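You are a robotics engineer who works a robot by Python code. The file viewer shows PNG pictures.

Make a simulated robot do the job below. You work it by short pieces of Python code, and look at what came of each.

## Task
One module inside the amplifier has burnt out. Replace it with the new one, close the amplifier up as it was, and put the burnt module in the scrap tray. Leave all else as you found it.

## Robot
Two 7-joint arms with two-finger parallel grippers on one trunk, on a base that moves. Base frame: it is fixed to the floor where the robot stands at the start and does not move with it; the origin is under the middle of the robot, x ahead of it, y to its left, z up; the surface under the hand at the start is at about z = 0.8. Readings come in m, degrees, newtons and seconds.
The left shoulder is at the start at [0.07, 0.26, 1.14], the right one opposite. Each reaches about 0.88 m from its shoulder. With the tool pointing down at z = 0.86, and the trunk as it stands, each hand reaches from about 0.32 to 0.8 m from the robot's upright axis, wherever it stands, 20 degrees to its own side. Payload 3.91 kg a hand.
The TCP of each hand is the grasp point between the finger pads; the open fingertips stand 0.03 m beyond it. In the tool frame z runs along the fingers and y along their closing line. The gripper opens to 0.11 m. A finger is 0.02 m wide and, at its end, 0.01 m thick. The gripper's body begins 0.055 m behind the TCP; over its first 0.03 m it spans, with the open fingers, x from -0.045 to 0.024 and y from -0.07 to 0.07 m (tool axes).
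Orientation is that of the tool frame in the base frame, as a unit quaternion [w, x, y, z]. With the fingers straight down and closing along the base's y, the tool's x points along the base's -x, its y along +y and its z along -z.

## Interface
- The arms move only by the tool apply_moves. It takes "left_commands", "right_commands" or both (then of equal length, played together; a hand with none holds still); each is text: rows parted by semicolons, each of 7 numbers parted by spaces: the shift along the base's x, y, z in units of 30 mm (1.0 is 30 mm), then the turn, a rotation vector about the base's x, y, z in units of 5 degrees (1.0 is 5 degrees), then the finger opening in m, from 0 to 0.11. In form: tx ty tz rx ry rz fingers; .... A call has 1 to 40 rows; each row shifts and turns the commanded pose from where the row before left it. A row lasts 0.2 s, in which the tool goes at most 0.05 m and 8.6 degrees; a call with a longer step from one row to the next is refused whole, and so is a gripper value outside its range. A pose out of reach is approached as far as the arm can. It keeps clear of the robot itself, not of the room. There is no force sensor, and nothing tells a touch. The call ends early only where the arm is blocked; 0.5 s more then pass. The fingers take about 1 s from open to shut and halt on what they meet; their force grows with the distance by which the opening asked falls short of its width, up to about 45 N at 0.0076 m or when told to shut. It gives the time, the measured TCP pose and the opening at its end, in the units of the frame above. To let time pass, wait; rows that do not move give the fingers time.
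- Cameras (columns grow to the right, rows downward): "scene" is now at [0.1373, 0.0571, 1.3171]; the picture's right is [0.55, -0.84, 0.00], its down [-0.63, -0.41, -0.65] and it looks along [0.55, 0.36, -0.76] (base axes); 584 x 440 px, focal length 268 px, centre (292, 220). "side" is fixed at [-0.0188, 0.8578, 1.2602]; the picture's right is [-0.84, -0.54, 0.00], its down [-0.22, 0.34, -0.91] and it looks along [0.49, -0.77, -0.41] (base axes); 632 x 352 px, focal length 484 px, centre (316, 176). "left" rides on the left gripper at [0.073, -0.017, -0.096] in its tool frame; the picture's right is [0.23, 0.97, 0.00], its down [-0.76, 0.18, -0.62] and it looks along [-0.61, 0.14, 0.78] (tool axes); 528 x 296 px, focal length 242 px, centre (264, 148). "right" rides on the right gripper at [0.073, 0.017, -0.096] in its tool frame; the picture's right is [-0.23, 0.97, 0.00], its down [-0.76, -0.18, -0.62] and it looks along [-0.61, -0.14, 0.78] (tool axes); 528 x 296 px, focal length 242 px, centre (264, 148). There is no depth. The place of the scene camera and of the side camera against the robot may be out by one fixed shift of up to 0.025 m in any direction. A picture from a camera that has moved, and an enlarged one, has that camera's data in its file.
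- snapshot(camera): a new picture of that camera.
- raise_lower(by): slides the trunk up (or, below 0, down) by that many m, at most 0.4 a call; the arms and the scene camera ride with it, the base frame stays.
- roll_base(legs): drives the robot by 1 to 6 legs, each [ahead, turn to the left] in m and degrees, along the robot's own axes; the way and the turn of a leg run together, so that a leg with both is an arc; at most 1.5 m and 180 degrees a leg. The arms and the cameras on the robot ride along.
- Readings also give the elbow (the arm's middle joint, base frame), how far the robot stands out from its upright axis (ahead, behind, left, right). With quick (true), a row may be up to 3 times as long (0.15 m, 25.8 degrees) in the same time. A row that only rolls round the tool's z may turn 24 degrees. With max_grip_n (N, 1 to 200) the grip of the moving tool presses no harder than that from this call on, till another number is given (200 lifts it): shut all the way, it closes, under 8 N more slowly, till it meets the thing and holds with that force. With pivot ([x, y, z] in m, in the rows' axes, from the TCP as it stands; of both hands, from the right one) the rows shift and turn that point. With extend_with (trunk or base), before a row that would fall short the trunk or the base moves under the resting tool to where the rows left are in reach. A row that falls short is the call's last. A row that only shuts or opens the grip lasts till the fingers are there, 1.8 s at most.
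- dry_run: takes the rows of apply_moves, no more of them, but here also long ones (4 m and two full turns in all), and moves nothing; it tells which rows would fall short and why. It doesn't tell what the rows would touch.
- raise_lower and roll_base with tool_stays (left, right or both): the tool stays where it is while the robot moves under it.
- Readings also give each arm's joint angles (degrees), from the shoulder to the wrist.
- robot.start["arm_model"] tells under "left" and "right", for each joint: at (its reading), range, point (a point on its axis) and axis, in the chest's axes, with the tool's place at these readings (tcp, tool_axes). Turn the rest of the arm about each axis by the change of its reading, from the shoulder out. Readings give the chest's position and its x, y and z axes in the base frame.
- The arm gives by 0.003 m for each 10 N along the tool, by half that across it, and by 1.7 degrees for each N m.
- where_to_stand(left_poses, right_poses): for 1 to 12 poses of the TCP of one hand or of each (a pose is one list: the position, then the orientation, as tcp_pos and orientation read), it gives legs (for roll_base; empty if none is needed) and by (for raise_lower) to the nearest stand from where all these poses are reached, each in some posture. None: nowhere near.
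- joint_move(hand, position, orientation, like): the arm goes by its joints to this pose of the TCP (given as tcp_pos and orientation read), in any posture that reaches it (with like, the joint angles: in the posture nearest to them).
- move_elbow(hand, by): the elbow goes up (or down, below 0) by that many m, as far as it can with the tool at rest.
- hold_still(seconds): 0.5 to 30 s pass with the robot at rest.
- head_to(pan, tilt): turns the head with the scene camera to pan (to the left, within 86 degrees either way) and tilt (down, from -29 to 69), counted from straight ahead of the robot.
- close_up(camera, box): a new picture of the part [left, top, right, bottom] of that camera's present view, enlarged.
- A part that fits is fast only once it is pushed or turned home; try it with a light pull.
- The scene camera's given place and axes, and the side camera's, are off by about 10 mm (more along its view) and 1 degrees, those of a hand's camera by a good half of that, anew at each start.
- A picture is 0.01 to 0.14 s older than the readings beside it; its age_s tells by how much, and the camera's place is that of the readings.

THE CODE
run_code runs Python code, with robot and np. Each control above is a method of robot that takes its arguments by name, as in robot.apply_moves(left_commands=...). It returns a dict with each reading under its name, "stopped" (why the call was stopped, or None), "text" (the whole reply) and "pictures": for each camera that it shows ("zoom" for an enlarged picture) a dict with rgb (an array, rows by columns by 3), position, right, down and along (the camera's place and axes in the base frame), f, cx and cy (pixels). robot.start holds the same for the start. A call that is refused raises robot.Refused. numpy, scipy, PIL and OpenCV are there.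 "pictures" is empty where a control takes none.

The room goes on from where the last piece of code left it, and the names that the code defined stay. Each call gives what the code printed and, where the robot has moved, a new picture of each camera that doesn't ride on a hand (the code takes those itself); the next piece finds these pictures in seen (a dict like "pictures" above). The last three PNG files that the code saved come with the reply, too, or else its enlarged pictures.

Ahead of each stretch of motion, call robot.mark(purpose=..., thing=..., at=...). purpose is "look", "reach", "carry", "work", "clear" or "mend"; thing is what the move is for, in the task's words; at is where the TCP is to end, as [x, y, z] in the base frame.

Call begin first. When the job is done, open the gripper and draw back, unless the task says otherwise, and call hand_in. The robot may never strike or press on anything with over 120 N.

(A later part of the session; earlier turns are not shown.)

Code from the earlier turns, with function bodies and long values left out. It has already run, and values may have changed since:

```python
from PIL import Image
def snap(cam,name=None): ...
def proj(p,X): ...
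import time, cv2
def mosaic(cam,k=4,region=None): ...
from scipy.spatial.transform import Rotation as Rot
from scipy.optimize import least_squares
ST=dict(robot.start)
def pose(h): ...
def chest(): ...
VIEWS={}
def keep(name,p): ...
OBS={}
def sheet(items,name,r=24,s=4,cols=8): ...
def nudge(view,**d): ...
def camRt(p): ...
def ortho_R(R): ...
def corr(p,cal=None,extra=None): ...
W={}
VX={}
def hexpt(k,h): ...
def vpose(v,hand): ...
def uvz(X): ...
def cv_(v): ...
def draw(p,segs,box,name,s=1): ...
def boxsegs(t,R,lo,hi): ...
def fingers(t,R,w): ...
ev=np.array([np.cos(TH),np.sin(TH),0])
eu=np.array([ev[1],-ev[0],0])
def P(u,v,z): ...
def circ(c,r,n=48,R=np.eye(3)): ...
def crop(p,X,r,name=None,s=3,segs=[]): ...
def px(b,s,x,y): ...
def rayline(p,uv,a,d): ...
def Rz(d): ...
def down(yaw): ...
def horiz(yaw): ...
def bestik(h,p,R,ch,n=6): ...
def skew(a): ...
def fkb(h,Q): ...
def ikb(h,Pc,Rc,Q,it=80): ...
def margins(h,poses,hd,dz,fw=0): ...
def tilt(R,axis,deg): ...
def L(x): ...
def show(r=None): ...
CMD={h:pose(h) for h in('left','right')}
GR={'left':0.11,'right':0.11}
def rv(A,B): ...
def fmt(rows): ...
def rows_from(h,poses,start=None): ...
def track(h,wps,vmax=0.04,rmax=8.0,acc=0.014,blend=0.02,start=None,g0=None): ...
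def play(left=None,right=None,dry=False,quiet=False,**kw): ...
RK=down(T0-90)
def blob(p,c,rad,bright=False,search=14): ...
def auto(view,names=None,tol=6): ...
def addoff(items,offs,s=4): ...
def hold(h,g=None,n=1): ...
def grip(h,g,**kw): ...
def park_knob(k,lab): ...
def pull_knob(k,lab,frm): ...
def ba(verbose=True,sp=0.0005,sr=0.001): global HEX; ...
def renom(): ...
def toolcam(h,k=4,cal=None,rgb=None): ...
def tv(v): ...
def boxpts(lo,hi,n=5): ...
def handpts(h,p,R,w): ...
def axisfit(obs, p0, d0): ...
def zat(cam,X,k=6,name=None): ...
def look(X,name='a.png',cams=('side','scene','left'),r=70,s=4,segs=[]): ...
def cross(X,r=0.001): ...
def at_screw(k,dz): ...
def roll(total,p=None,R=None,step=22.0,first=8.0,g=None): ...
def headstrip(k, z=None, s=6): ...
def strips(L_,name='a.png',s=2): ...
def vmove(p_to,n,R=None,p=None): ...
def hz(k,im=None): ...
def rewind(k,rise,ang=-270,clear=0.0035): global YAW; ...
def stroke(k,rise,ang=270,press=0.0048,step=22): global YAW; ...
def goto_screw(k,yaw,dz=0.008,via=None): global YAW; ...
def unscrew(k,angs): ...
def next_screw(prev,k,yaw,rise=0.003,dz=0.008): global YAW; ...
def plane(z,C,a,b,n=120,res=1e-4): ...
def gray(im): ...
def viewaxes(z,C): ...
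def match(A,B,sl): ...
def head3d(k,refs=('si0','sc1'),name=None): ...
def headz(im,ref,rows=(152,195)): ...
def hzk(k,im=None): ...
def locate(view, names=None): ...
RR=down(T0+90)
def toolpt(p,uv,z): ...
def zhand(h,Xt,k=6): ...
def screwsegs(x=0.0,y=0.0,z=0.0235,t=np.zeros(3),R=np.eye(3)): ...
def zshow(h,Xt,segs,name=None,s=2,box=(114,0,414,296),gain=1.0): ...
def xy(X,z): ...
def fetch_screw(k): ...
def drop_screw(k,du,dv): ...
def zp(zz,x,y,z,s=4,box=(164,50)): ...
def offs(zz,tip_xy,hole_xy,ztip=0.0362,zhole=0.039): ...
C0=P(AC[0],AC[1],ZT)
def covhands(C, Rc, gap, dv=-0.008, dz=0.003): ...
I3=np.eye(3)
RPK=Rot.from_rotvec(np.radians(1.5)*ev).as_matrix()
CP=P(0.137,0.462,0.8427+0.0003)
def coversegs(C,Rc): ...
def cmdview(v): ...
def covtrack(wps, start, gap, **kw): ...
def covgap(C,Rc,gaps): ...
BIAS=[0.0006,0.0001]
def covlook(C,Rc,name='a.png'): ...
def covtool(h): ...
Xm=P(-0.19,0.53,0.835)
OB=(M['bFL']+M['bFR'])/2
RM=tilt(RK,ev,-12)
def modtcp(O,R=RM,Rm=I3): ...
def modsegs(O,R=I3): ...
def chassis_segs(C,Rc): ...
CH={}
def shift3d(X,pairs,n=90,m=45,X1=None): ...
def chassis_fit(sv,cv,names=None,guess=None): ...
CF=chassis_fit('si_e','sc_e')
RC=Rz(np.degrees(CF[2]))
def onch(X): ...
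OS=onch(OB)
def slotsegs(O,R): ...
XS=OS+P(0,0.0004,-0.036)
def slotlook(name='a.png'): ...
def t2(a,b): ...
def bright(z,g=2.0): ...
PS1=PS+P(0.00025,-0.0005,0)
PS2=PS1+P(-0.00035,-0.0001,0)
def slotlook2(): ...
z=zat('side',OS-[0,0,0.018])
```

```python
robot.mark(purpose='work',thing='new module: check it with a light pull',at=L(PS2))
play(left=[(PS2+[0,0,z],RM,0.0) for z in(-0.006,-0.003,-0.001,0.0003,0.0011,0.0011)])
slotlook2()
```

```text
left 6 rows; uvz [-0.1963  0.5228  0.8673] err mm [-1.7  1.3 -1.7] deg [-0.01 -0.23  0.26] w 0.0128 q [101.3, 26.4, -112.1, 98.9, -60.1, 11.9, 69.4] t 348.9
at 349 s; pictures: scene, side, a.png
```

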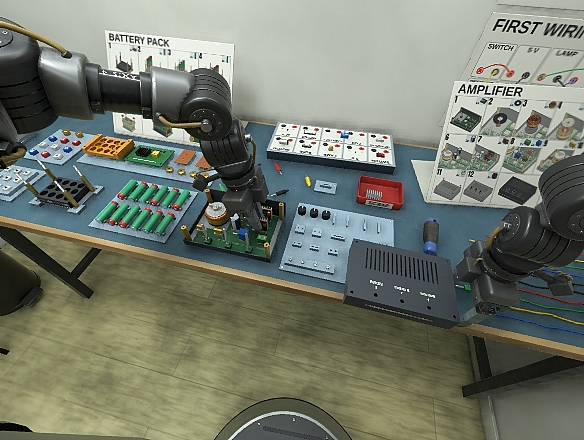

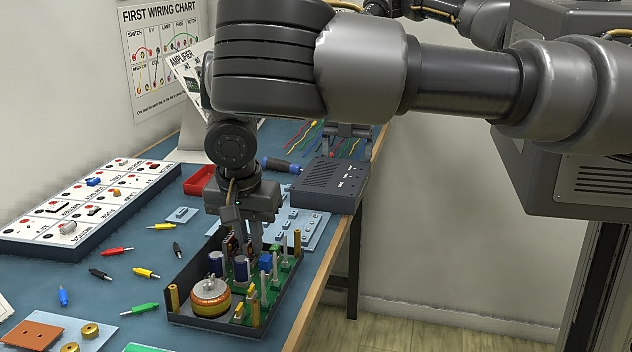

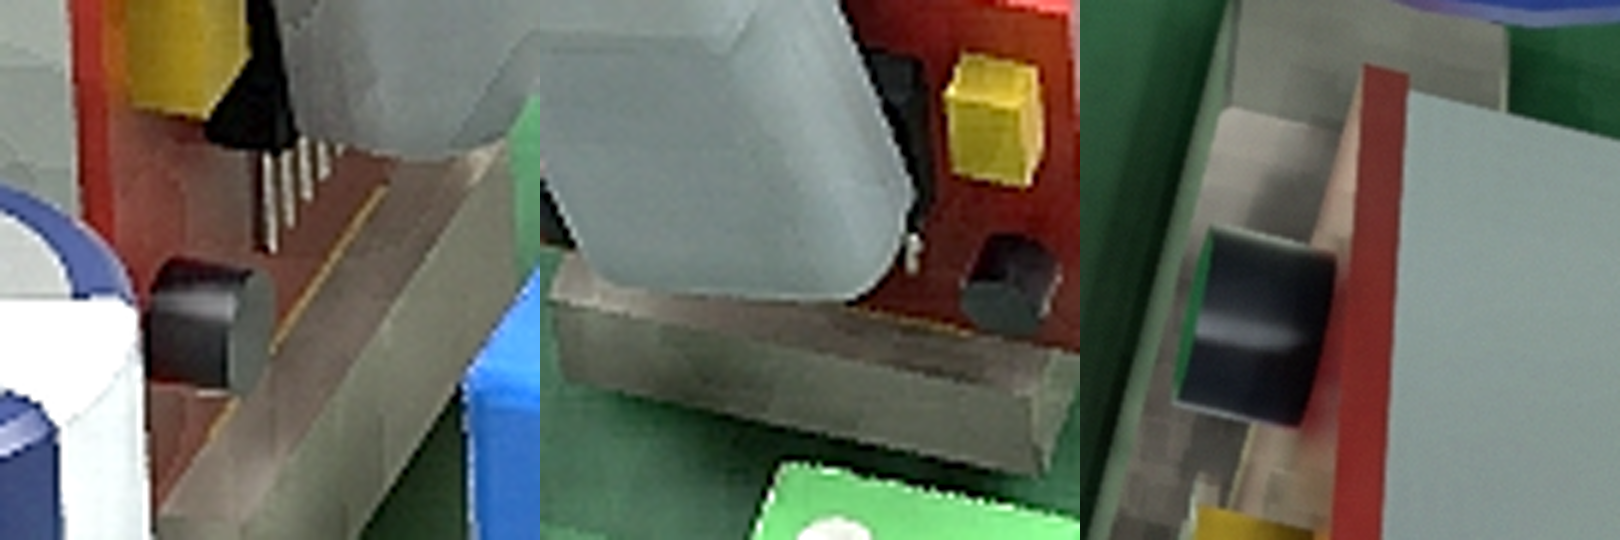

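```python
robot.mark(purpose='clear',thing='new module',at=L(xy(PS2,0.93)))
play(left=[(PS2+[0,0,-0.0003],RM,0.0),(PS2+[0,0,-0.0003],RM,0.024)],quiet=True)
if ST['left_grip_width']<0.022: grip('left',0.024)
def covhands(C,Rc,gap,dv=-0.004,dz=0.003):
    return ((C+Rc@P(-0.115-gap,dv,dz),Rc@RK),(C+Rc@P(0.115+gap,dv,dz),Rc@RR))
(pl,Rl),(pr,Rr)=covhands(CP+[0,0,-0.0005],RPK,0.006)
robot.mark(purpose='reach',thing='amplifier cover, one hand at each end wall',at=L(pl))
tl=track('left',[dict(p=xy(PS2,0.90),v=0.015),dict(p=xy(PS2,0.935)),dict(p=xy(pl,0.925),R=Rl,g=0.09),dict(p=pl+[0,0,0.015]),dict(p=pl,v=0.01)],blend=0.012)
tr=track('right',[dict(p=pr,v=0.002)])
play(left=tl,right=hold('right',n=len(tl)-len(tr))+tr)
keep('si_f',mosaic('side',6,(158,205,316,352))); keep('sc_f',mosaic('scene',6,(170,170,365,290)))
def regscene(v):
    auto(v,['p1','p2','p3','p4','c1','c2','c3','c4','n1','n2','n3','n4','q1','q2'])
    lite={a:b for a,b in VIEWS[v].items() if a not in('rgb','state')}
    f=lambda x: np.r_[np.concatenate([(proj(corr(lite,None,x),W[k])-uv)/0.5 for k,uv in OBS[v].items()]),x[:3]/0.0005,x[3:]/0.001]
    VX[v]=least_squares(f,np.zeros(6),x_scale=1e-3,loss='soft_l1').x
regscene('sc_f')
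CH.update(capF=P(-0.2495,0.521,0.857),capB=P(-0.2495,0.556,0.857),relay=P(-0.215,0.488,0.8445),fuse1=P(-0.308,0.485,0.831),fuse2=P(-0.268,0.485,0.831),newmod=OB+P(0.02,0.004,0))
CF=chassis_fit('si_f','sc_f',guess=CF)
crop(cv_('sc_f'),C0-[0,0,0.03],(340,260),'a.png',2); crop(cv_('si_f'),Xm,(160,150),'b.png',3);
```

```text
left 14 rows; uvz [0.0144 0.4586 0.8492] err mm [-1.7  0.6  0.5] deg [-0.1  -0.01  0.17] w 0.09 q [101.8, -10.7, -112.4, 89.9, -66.9, 11.9, 96.2] t 353.3
right 14 rows; uvz [0.2564 0.4576 0.8438] err mm [-1.7 -0.4  1.5] deg [-0.01  0.06  0.1 ] w 0.0899 q [105.6, 42.9, -121.7, 122.7, -64.8, -1.1, 80.7] t 353.3
sc_f median shift [ 0.1545 -0.0255] 7 of 7
postFR [ 2.62  0.05 -0.04] [0.97, 0.99]
postBR [ 2.49  0.06 -0.04] [0.98, 0.97]
postBL [ 2.5  -0.15 -0.1 ] [0.99, 0.98]
postFL [ 2.64 -0.16 -0.09] [0.99, 0.98]
shaftB [ 2.64 -0.11 -0.09] [0.98, 0.98]
shaftT [ 2.51 -0.03 -0.03] [0.98, 0.96]
shaftV [ 2.59  0.07 -0.07] [0.9, 0.99]
nut [ 2.53 -0.05 -0.13] [0.98, 0.98]
term [ 2.5  -0.02  0.  ] [0.97, 0.98]
gmod [ 2.53  0.01 -0.09] [0.97, 0.97]
capF [ 2.57 -0.06 -0.09] [0.99, 0.99]
capB [ 2.61 -0.01 -0.13] [0.99, 0.99]
relay [ 2.73  0.08 -0.12] [0.98, 1.0]
fuse1 [ 2.58 -0.05 -0.13] [0.98, 0.96]
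fuse2 [ 2.55  0.   -0.07] [0.99, 0.95]
newmod [ 2.74  0.1  -0.3 ] [0.75, 0.97]
fit [ 2.5633 -0.0608] 0.05246252877298141 res [ 0.01  0.04 -0.02 -0.01  0.03  0.05  0.   -0.01  0.02  0.07  0.01  0.09
 -0.01  0.06 -0.01  0.08 -0.01  0.05 -0.01  0.08  0.1   0.05  0.09 -0.01
  0.1   0.04 -0.01 -0.01  0.11  0.06  0.    0.09  0.01  0.05  0.09 -0.01
  0.02  0.05  0.    0.09  0.01  0.05 -0.    0.09  0.02  0.06 -0.1   0.09
  0.    0.05 -0.21 -0.01  0.1   0.06 -0.    0.08  0.1   0.06 -0.01 -0.01
 -0.2   0.19]
at 353 s; pictures: scene, side, a.png, b.png
```

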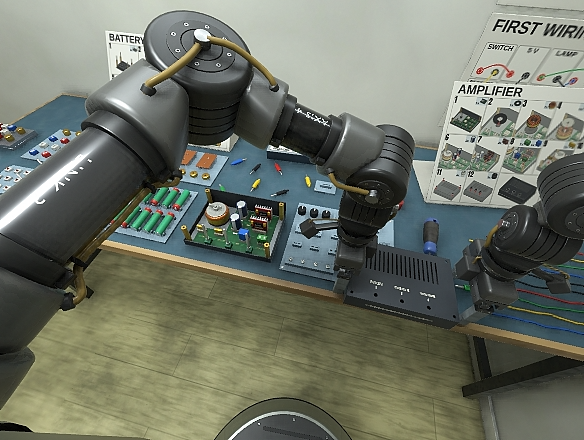

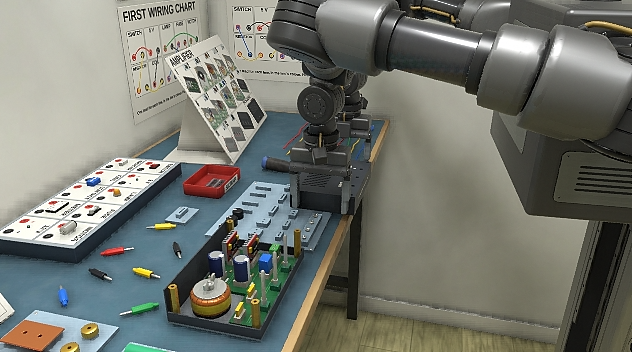

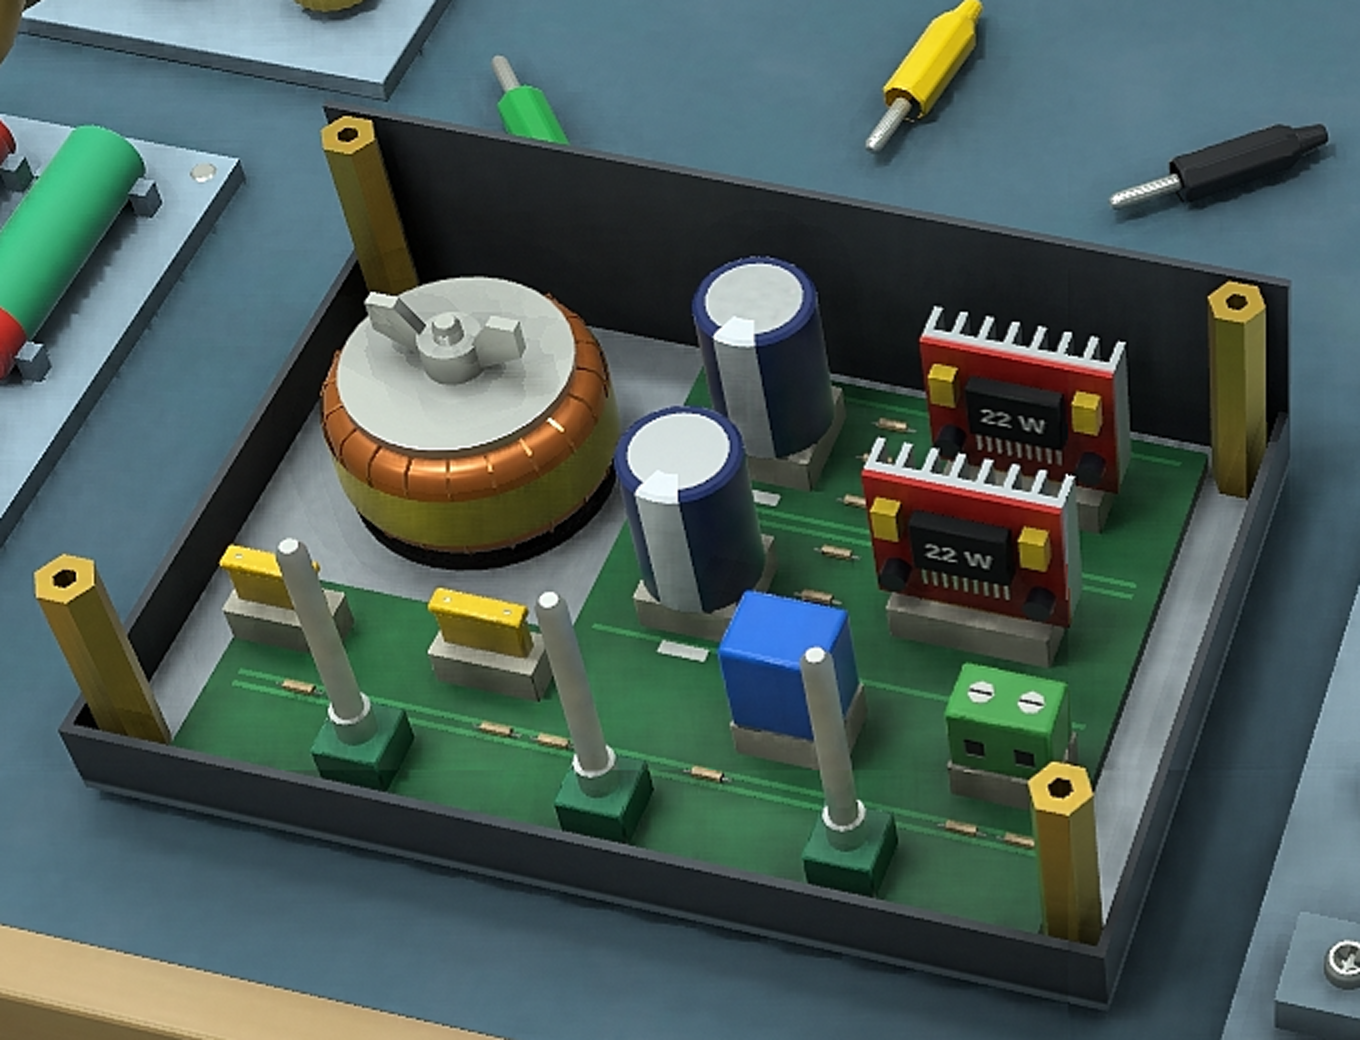

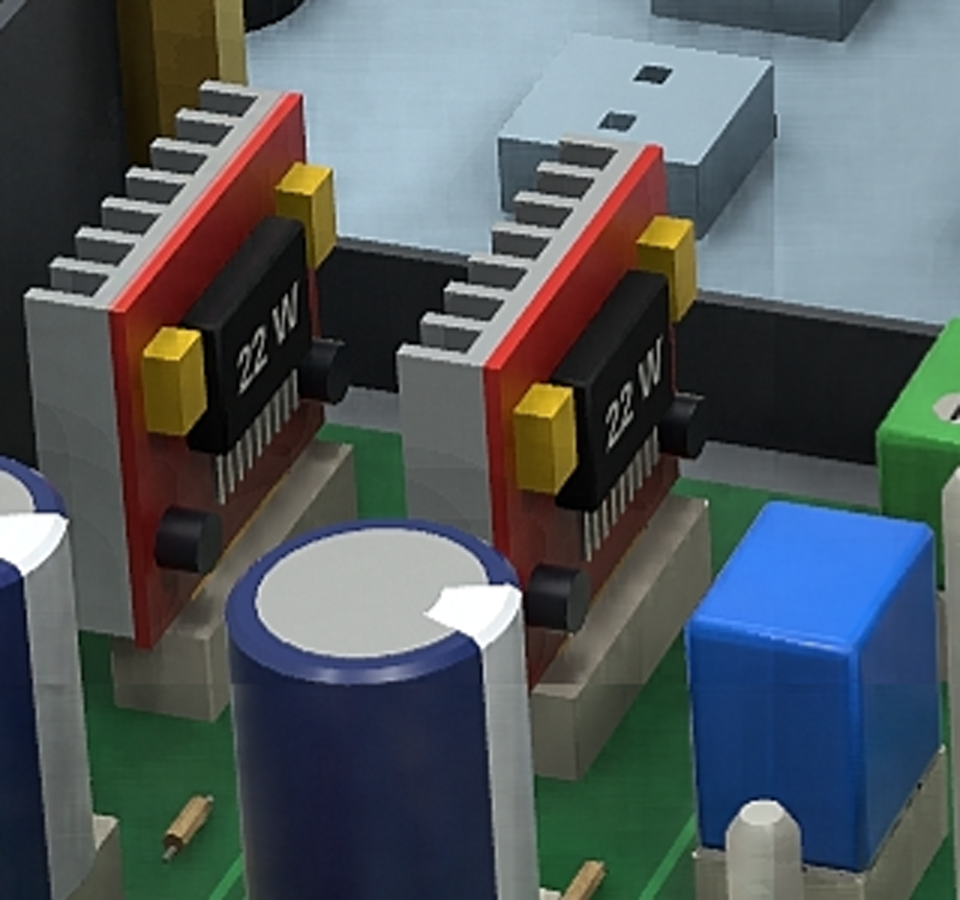

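```python
RC=Rz(np.degrees(CF[2])); C1=C0+P(CF[0],CF[1],0)
def covplane(z,C,Rc,uv,n,res=1.5e-4): return plane(z,C+Rc@P(uv[0],uv[1],0),Rc@eu,Rc@ev,n,res)
PATCH=[(-.05,-.031),(0,-.031),(.05,-.031),(-.062,0.002),(0,0.002),(.062,0.002),(-.062,0.05),(0,0.05),(.062,0.05)]
REFV=cv_('L0')
def coverfit(views,C,Rc,show=None,it=2):
    for _ in range(it):
        obs=[];T=[]
        for z in views:
            row=[]
            for uv in PATCH:
                lab=uv[1]<-0.01; ref=cv_('si0')
                A=covplane(ref,C0,I3,uv,100); B=covplane(z,C,Rc,uv,100); row.append(B)
                sl=(slice(70,131),slice(25,176)) if lab else (slice(55,146),slice(25,176))
                a=cv2.GaussianBlur(gray(A),(0,0),2); b=cv2.GaussianBlur(gray(B),(0,0),2)
                m=cv2.matchTemplate(b,a[sl],cv2.TM_CCOEFF_NORMED); y0,x0=sl[0].start,sl[1].start
                mm=m[max(0,y0-40):y0+41,x0-20:x0+21]; iy,ix=np.unravel_index(mm.argmax(),mm.shape); c=mm.max()
                d=np.array([ix-20,-(iy-min(40,y0))])*1.5e-4
                if c>0.85: obs.append((z,P(uv[0],uv[1],0),proj(z,C+Rc@P(uv[0]+d[0],uv[1]+d[1],0)),c))
            T.append(np.hstack(row))
        def f(x):
            R2=Rot.from_rotvec(x[3:]).as_matrix()@Rc
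            return np.r_[np.concatenate([(proj(z,C+x[:3]+R2@X)-uv)*((C-z['position'])@z['along'])/z['f']/1.5e-4 for z,X,uv,c in obs]),x[:3]/0.01,x[3:]/0.03]
        s=least_squares(f,np.zeros(6),x_scale=1e-3,loss='soft_l1'); C=C+s.x[:3]; Rc=Rot.from_rotvec(s.x[3:]).as_matrix()@Rc
    print('patches',[sum(o[0] is z for o in obs) for z in views],'rms %.2f mm'%(np.sqrt(np.mean(s.fun[:-6]**2))*0.15),'C',uvz(C),'rot uvz deg',np.degrees(uvz(Rot.from_matrix(Rc).as_rotvec())))
    if show: Image.fromarray(np.vstack([np.hstack([covplane(cv_('si0'),C0,I3,uv,100) for uv in PATCH])]+T)).save(show)
    return C,Rc
keep('si_p',mosaic('side',6,(263,117,369,235))); keep('sc_p',mosaic('scene',6,(292,200,487,346))); keep('sc_p2',mosaic('scene',6,(170,170,365,290)))
regscene('sc_p2'); VX['sc_p']=VX['sc_p2']
CPm,RPm=coverfit([cv_('si_p'),cv_('sc_p')],CP,RPK,'a.png'); print(uvz(CP))
keep('Lc6',mosaic('left',4,(0,0,528,222))); keep('Rc6',mosaic('right',4,(0,0,528,222)))
Image.fromarray(np.vstack([draw(cmdview(h[0].upper()+'c6'),coversegs(CP,RPK),(400,200,1700,850),None,1) for h in('left','right')])).save('b.png')
```

```text
sc_p2 median shift [ 0.1495 -0.0239] 7 of 7
patches [3, 8] rms 0.05 mm C [0.1352 0.4597 0.8438] rot uvz deg [-0.0505  1.5418 -0.3378]
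[0.137 0.462 0.843]
at 353 s; pictures: a.png, b.png
```

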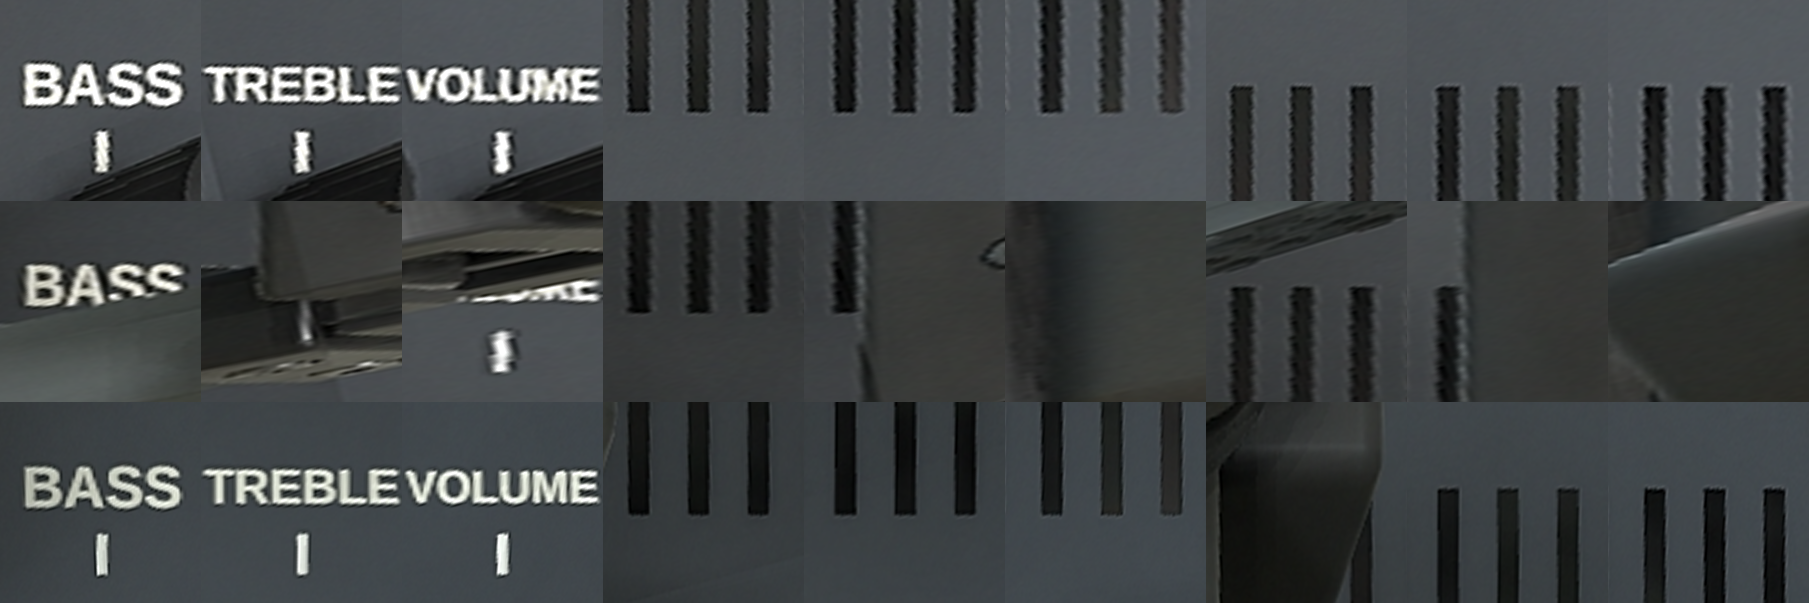

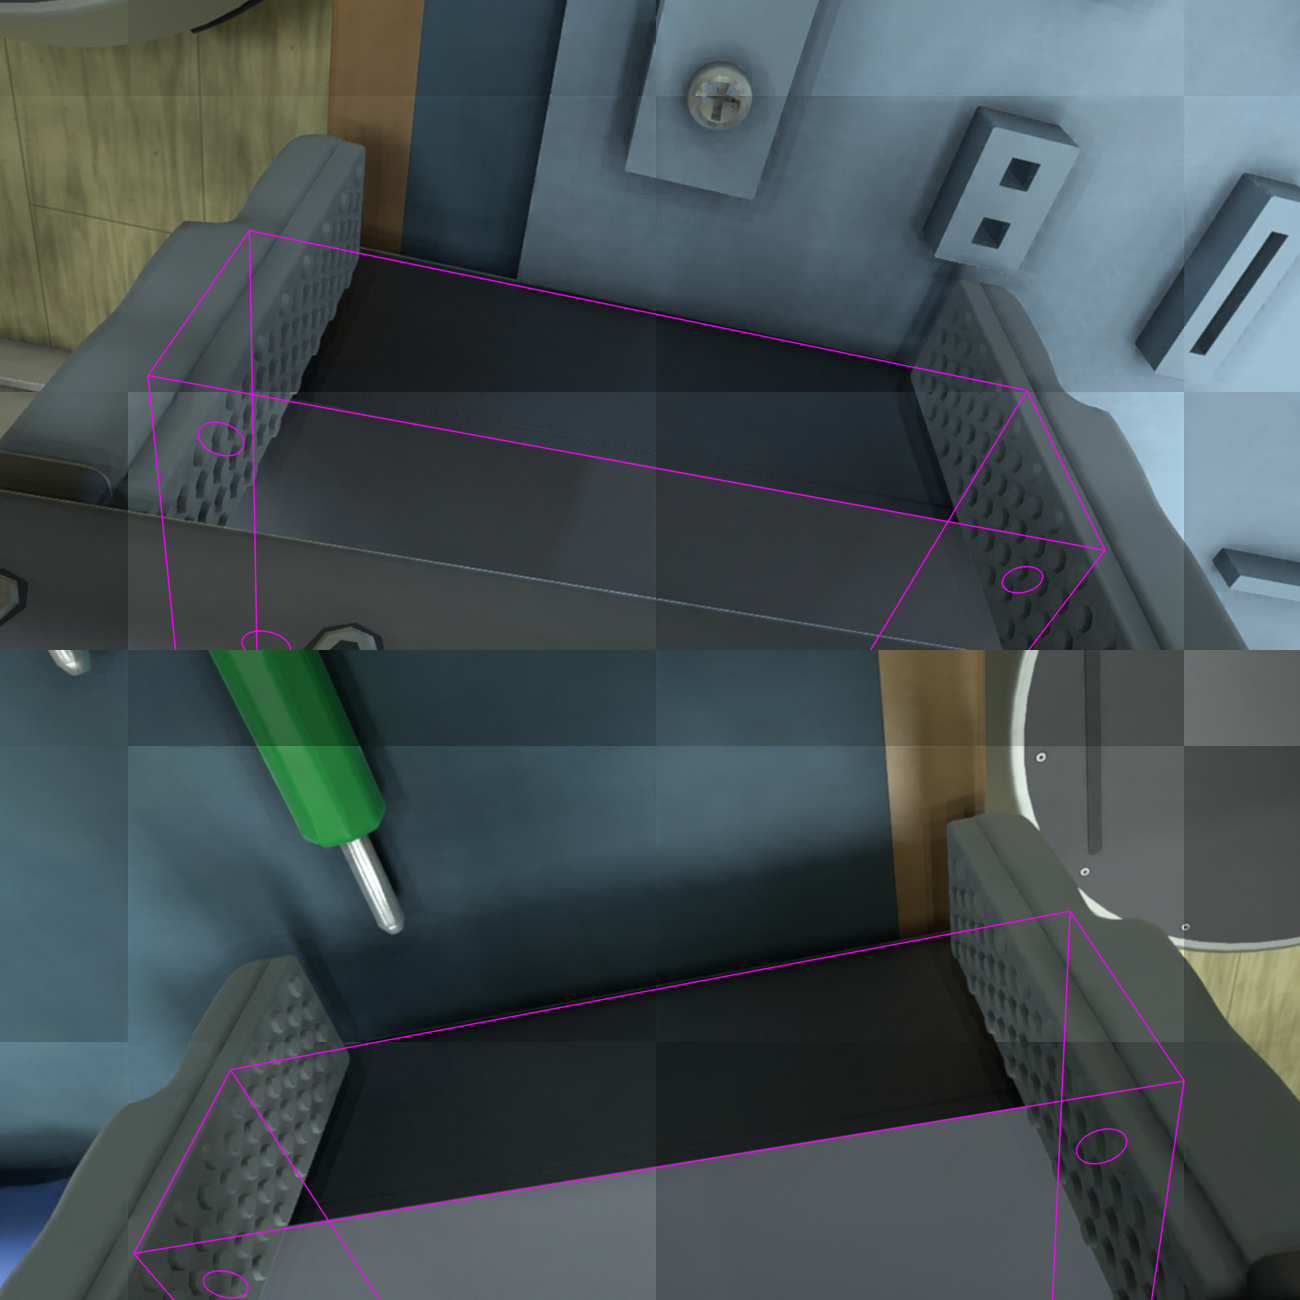

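```python
import inspect
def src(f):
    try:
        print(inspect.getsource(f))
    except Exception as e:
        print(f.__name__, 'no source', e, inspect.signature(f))
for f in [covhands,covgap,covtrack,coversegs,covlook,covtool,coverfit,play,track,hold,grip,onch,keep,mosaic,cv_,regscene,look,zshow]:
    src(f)
print(CMD,GR)
print(uvz(CP),uvz(CPm),uvz(C1),BIAS)
```

```text
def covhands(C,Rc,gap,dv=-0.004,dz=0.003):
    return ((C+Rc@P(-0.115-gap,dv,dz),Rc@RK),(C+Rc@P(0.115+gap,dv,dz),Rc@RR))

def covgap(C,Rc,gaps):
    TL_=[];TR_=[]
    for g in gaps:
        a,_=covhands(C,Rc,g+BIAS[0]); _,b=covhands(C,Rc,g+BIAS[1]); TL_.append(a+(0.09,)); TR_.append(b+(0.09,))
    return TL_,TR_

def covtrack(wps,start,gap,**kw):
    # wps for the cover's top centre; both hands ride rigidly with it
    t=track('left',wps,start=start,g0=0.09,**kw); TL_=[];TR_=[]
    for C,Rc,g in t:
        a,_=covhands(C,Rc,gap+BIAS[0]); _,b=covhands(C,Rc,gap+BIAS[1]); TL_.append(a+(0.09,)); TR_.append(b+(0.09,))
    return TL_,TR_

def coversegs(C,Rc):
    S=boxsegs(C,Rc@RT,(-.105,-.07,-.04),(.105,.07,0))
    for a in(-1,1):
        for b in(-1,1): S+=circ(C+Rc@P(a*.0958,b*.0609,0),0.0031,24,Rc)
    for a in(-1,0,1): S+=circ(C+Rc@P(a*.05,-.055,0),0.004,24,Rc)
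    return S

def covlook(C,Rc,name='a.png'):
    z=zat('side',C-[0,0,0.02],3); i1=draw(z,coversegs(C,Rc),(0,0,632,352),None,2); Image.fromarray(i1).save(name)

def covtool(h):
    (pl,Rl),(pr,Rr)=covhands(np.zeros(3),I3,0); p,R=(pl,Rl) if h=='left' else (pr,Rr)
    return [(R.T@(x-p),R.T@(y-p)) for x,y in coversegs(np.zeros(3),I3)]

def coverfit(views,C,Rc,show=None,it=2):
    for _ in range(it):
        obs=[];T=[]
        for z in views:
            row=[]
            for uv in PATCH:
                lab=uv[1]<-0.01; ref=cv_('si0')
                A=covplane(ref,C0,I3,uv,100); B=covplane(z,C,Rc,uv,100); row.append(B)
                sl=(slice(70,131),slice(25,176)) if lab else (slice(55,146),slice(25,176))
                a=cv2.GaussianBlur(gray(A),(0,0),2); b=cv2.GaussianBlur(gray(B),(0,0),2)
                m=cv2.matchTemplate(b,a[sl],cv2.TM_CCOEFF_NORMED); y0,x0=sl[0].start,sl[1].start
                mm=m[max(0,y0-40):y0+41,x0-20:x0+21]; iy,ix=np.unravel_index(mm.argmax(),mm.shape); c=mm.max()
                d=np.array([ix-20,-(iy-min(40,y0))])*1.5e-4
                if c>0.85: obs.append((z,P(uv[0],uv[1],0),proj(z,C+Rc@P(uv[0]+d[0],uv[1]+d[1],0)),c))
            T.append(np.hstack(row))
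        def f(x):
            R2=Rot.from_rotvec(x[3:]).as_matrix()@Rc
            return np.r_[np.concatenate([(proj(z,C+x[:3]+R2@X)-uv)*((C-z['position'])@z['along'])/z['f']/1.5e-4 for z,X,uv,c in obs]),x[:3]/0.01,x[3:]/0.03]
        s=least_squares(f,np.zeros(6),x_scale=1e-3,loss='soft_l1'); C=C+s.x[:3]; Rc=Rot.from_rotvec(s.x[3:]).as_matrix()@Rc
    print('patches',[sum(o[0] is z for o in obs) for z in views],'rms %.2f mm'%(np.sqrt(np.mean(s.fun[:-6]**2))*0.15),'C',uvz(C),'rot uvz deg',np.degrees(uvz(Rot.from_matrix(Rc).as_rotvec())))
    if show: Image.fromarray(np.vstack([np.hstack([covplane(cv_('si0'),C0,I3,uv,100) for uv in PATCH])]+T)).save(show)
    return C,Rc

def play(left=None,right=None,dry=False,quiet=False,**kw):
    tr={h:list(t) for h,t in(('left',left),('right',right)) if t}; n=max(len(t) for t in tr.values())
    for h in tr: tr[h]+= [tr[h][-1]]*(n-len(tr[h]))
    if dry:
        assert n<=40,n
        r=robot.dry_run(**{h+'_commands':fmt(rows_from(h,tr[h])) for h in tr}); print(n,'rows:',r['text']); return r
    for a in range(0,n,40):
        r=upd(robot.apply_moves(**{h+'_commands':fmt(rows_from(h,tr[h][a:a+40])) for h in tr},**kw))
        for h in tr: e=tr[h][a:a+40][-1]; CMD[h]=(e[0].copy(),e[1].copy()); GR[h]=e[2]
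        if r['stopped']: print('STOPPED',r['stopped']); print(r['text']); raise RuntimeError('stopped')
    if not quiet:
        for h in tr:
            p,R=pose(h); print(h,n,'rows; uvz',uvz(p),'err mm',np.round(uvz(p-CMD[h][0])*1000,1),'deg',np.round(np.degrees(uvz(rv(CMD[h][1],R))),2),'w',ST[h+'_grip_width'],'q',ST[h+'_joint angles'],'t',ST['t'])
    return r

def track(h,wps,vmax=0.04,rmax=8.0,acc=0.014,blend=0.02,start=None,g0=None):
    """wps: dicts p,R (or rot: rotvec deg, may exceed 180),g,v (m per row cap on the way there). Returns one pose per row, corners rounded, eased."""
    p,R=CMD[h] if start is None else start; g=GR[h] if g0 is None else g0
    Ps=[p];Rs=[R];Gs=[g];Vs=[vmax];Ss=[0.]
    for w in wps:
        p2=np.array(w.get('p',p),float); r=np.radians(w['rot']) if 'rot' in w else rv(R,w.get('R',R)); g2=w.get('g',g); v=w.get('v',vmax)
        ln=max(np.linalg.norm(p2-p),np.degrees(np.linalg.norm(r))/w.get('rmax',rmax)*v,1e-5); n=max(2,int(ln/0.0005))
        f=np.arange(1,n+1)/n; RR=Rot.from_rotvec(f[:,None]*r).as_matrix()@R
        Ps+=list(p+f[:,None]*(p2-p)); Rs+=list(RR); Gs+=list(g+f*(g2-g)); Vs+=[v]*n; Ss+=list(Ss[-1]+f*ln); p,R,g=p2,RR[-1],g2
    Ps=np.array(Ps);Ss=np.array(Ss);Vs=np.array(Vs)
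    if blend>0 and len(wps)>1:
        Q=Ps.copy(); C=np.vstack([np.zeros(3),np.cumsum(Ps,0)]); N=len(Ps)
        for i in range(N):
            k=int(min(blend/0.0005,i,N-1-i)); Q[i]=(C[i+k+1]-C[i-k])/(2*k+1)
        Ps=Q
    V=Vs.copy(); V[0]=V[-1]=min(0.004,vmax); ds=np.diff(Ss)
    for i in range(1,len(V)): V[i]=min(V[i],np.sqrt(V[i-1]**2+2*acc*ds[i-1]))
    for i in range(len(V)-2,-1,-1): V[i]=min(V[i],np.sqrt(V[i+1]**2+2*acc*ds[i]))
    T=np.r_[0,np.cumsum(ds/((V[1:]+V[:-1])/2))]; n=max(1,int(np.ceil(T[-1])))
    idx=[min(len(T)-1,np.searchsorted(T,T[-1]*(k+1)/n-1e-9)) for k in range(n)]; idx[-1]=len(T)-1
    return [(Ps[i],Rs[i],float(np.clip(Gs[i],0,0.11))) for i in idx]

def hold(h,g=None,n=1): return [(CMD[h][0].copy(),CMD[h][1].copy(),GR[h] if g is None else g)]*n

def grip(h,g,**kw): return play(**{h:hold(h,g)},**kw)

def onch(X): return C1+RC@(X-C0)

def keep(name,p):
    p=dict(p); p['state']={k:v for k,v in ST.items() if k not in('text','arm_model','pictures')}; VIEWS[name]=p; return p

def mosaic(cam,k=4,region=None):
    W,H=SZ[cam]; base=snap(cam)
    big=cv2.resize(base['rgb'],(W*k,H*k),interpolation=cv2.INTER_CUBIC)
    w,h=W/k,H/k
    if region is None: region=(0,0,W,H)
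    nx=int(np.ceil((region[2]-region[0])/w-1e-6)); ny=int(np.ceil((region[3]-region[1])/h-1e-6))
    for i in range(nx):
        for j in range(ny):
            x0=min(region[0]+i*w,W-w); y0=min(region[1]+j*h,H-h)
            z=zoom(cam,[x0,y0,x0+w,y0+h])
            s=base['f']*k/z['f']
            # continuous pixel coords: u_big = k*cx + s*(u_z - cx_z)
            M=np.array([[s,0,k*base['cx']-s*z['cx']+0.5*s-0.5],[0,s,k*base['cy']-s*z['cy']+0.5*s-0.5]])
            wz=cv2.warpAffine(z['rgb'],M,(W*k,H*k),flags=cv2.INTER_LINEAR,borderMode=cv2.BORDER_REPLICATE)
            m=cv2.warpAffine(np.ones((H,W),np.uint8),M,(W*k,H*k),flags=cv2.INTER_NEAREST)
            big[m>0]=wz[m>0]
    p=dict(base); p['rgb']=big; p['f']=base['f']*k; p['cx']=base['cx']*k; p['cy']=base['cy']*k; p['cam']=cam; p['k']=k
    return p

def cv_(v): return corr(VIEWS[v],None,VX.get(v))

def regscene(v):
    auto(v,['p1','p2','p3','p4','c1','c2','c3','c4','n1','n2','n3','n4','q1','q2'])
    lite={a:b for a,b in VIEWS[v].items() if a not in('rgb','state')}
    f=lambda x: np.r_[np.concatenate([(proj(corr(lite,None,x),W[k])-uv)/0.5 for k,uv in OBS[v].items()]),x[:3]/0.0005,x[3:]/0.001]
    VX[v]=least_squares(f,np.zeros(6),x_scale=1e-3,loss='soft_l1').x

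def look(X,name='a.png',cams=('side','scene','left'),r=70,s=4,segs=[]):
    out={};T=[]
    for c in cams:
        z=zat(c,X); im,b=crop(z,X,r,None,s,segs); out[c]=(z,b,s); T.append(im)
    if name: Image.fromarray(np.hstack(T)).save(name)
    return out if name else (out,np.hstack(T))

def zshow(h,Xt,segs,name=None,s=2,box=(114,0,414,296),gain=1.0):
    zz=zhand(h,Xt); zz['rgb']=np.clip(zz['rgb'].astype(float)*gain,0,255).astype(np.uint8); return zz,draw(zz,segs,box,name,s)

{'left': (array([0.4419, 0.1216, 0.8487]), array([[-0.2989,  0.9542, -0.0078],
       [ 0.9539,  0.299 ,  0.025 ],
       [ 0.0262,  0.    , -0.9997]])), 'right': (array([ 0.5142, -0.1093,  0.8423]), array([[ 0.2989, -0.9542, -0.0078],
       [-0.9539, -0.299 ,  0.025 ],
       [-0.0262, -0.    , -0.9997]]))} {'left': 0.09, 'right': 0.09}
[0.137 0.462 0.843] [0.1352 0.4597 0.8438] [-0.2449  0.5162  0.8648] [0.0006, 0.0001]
at 353 s; pictures: none, as the robot has not moved
```

```python
a=snap('scene'); b=snap('side'); l=snap('left'); r_=snap('right')
Image.fromarray(cv2.resize(a['rgb'],None,fx=2,fy=2,interpolation=cv2.INTER_CUBIC)).save('a.png')
Image.fromarray(cv2.resize(b['rgb'],None,fx=2,fy=2,interpolation=cv2.INTER_CUBIC)).save('b.png')
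Image.fromarray(np.hstack([l['rgb'],r_['rgb']])).save('c.png')
for h in('left','right'):
    print(h,uvz(pose(h)[0]),uvz(CMD[h][0]),ST[h+'_joint angles'])
print(ST['text'] if 'text' in ST else '')
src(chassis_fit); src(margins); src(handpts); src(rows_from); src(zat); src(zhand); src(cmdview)
```

```text
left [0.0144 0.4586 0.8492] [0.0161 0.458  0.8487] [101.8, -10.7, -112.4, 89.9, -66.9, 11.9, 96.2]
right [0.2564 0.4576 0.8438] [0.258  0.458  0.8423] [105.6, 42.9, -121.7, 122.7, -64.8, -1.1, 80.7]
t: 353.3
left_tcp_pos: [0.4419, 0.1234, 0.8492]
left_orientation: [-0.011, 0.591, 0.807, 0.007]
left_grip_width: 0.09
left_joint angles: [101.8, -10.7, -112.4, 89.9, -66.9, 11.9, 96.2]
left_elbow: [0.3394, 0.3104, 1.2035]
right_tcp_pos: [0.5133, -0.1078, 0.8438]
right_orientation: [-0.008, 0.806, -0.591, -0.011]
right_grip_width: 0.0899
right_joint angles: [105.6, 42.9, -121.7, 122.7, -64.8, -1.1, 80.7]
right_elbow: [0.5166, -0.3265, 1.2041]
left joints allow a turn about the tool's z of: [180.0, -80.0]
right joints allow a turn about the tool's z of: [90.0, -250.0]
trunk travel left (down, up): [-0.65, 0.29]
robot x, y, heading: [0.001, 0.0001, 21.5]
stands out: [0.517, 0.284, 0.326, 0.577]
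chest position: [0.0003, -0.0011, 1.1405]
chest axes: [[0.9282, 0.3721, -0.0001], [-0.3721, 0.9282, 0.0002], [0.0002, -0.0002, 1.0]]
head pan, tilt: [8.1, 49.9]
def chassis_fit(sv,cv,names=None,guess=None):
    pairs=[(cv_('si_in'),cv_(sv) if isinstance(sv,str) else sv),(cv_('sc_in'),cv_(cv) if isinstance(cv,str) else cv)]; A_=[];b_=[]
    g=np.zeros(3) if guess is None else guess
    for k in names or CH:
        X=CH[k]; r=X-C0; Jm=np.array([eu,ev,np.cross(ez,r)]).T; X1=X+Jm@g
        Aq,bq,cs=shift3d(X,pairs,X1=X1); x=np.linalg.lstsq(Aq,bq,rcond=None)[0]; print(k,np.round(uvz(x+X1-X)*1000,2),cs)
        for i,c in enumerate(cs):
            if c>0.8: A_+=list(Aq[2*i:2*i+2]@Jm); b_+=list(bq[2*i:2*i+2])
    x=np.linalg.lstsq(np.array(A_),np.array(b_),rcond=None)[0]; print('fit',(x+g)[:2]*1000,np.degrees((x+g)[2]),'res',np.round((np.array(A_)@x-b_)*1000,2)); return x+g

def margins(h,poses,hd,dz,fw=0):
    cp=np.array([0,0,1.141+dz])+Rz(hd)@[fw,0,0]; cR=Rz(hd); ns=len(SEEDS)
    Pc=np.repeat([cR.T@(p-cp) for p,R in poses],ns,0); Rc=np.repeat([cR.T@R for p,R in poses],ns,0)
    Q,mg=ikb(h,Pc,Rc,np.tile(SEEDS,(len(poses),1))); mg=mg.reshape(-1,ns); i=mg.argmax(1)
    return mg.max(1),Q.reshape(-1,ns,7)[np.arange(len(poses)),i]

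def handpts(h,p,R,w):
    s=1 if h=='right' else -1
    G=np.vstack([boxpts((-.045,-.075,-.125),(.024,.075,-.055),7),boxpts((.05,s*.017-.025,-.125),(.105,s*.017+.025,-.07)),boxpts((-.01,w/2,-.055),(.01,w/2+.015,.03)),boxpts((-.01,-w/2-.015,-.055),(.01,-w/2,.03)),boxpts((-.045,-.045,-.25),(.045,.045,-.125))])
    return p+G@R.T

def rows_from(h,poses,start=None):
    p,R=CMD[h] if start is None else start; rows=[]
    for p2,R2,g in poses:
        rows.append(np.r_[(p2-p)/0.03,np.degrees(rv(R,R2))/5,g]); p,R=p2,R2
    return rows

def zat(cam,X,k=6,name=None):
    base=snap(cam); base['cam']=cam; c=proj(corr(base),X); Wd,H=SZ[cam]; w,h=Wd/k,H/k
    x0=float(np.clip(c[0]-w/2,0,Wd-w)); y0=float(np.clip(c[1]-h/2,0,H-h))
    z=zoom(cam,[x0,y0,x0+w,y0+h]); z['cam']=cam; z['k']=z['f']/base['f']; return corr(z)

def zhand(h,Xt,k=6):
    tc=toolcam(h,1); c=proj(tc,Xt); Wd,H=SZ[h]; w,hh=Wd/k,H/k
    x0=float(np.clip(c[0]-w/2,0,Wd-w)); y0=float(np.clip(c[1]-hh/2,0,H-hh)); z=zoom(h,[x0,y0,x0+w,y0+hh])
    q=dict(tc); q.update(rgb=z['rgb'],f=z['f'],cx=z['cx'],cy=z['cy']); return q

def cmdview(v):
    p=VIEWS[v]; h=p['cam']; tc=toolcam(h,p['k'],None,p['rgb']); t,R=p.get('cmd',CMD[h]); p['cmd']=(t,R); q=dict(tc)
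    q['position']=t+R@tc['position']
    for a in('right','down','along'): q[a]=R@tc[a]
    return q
at 353 s; pictures: a.png, b.png, c.png
```

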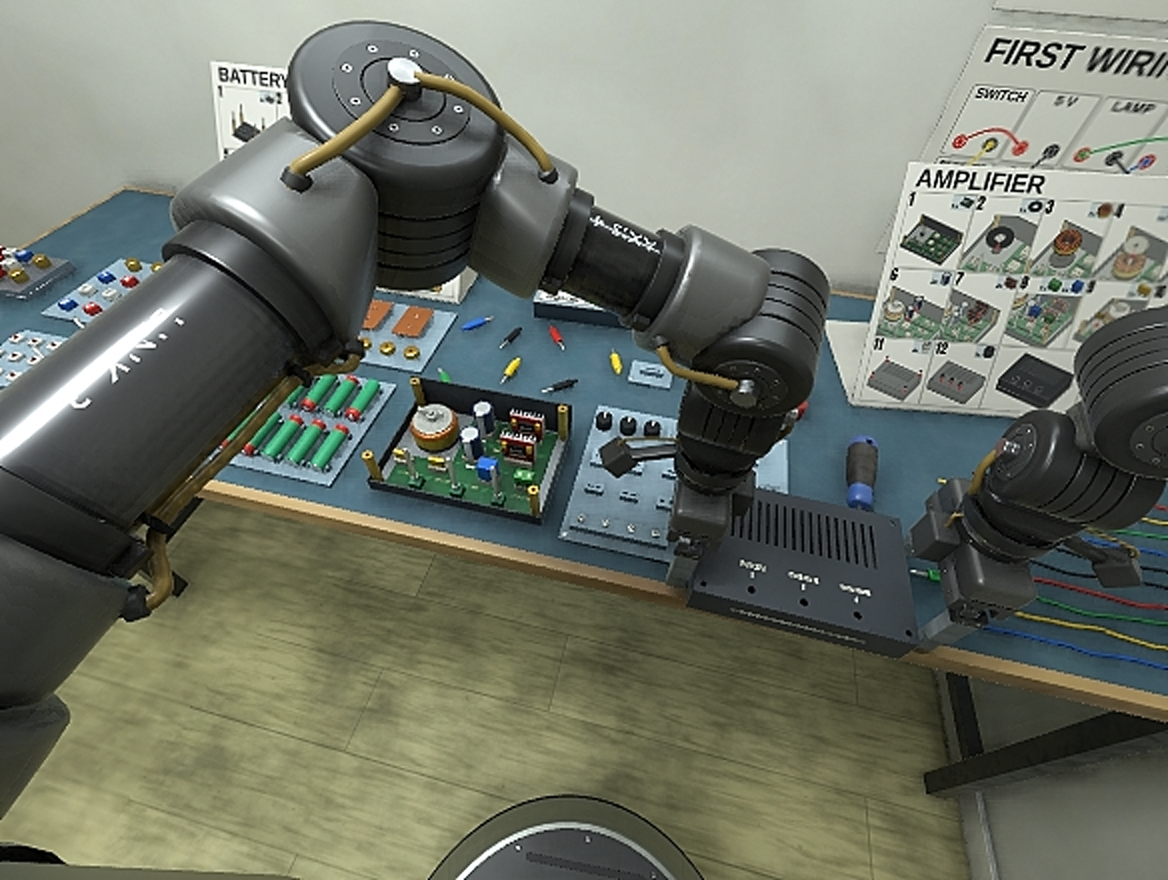

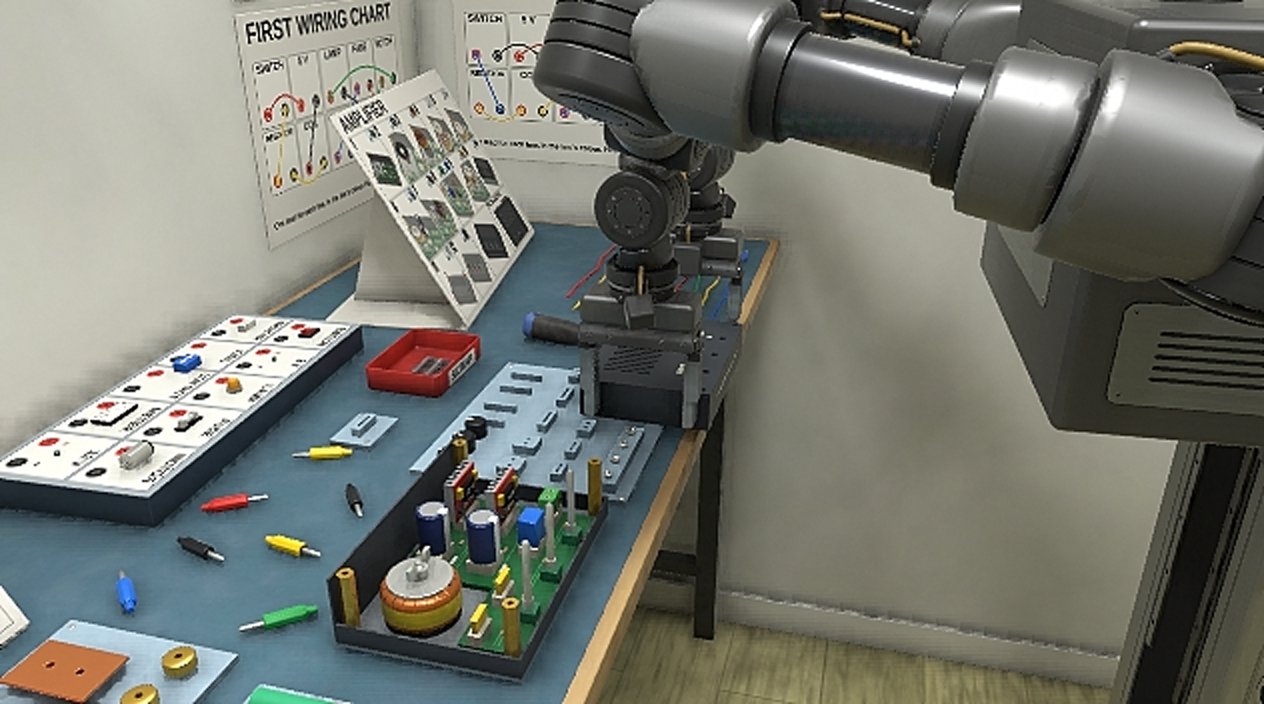

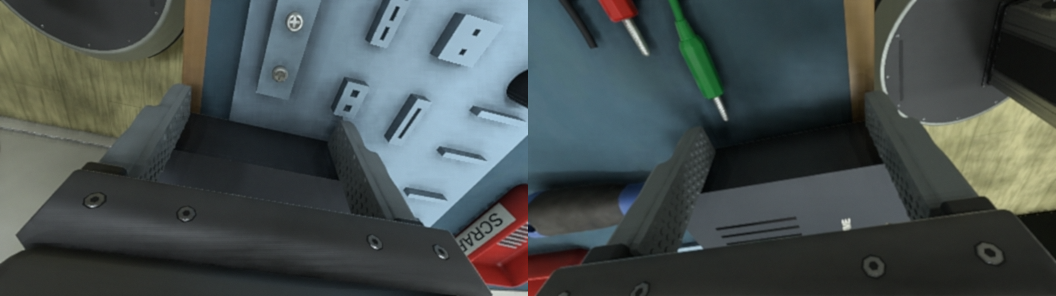

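```python
SQ=-0.005
a,b=covgap(CP,RPK,[0.003,0.001,-0.001,-0.003,SQ])
play(left=a,right=b)
HOV=C1+[0,0,0.066]
wps=[dict(p=CP+[0,0,0.02],R=RPK,v=0.008),dict(p=CP+[0,0,0.078],R=RC,v=0.014),dict(p=P(0.05,0.476,HOV[2]),R=RC,v=0.016),dict(p=HOV,R=RC,v=0.016)]
TLc,TRc=covtrack(wps,(CP,RPK),SQ,acc=0.004,blend=0.02)
print(len(TLc))
play(left=TLc[::2]+[TLc[-1]],right=TRc[::2]+[TRc[-1]],dry=True)
l=snap('left'); r_=snap('right')
Image.fromarray(np.hstack([l['rgb'],r_['rgb']])).save('c.png')
covlook(CPm,RPm)
```

```text
left 5 rows; uvz [0.0215 0.4582 0.8483] err mm [-5.   0.2 -0.6] deg [-0.19  0.5  -0.06] w 0.0901 q [101.7, -11.9, -112.4, 88.5, -67.4, 12.4, 95.8] t 354.7
right 5 rows; uvz [0.2508 0.4575 0.8439] err mm [ 3.7 -0.5  0.8] deg [ 0.03 -0.19 -0.15] w 0.0899 q [105.4, 41.7, -121.2, 122.5, -65.2, -1.0, 82.0] t 354.7
33
18 rows: every row is in reach
at 355 s; pictures: scene, side, c.png, a.png
```

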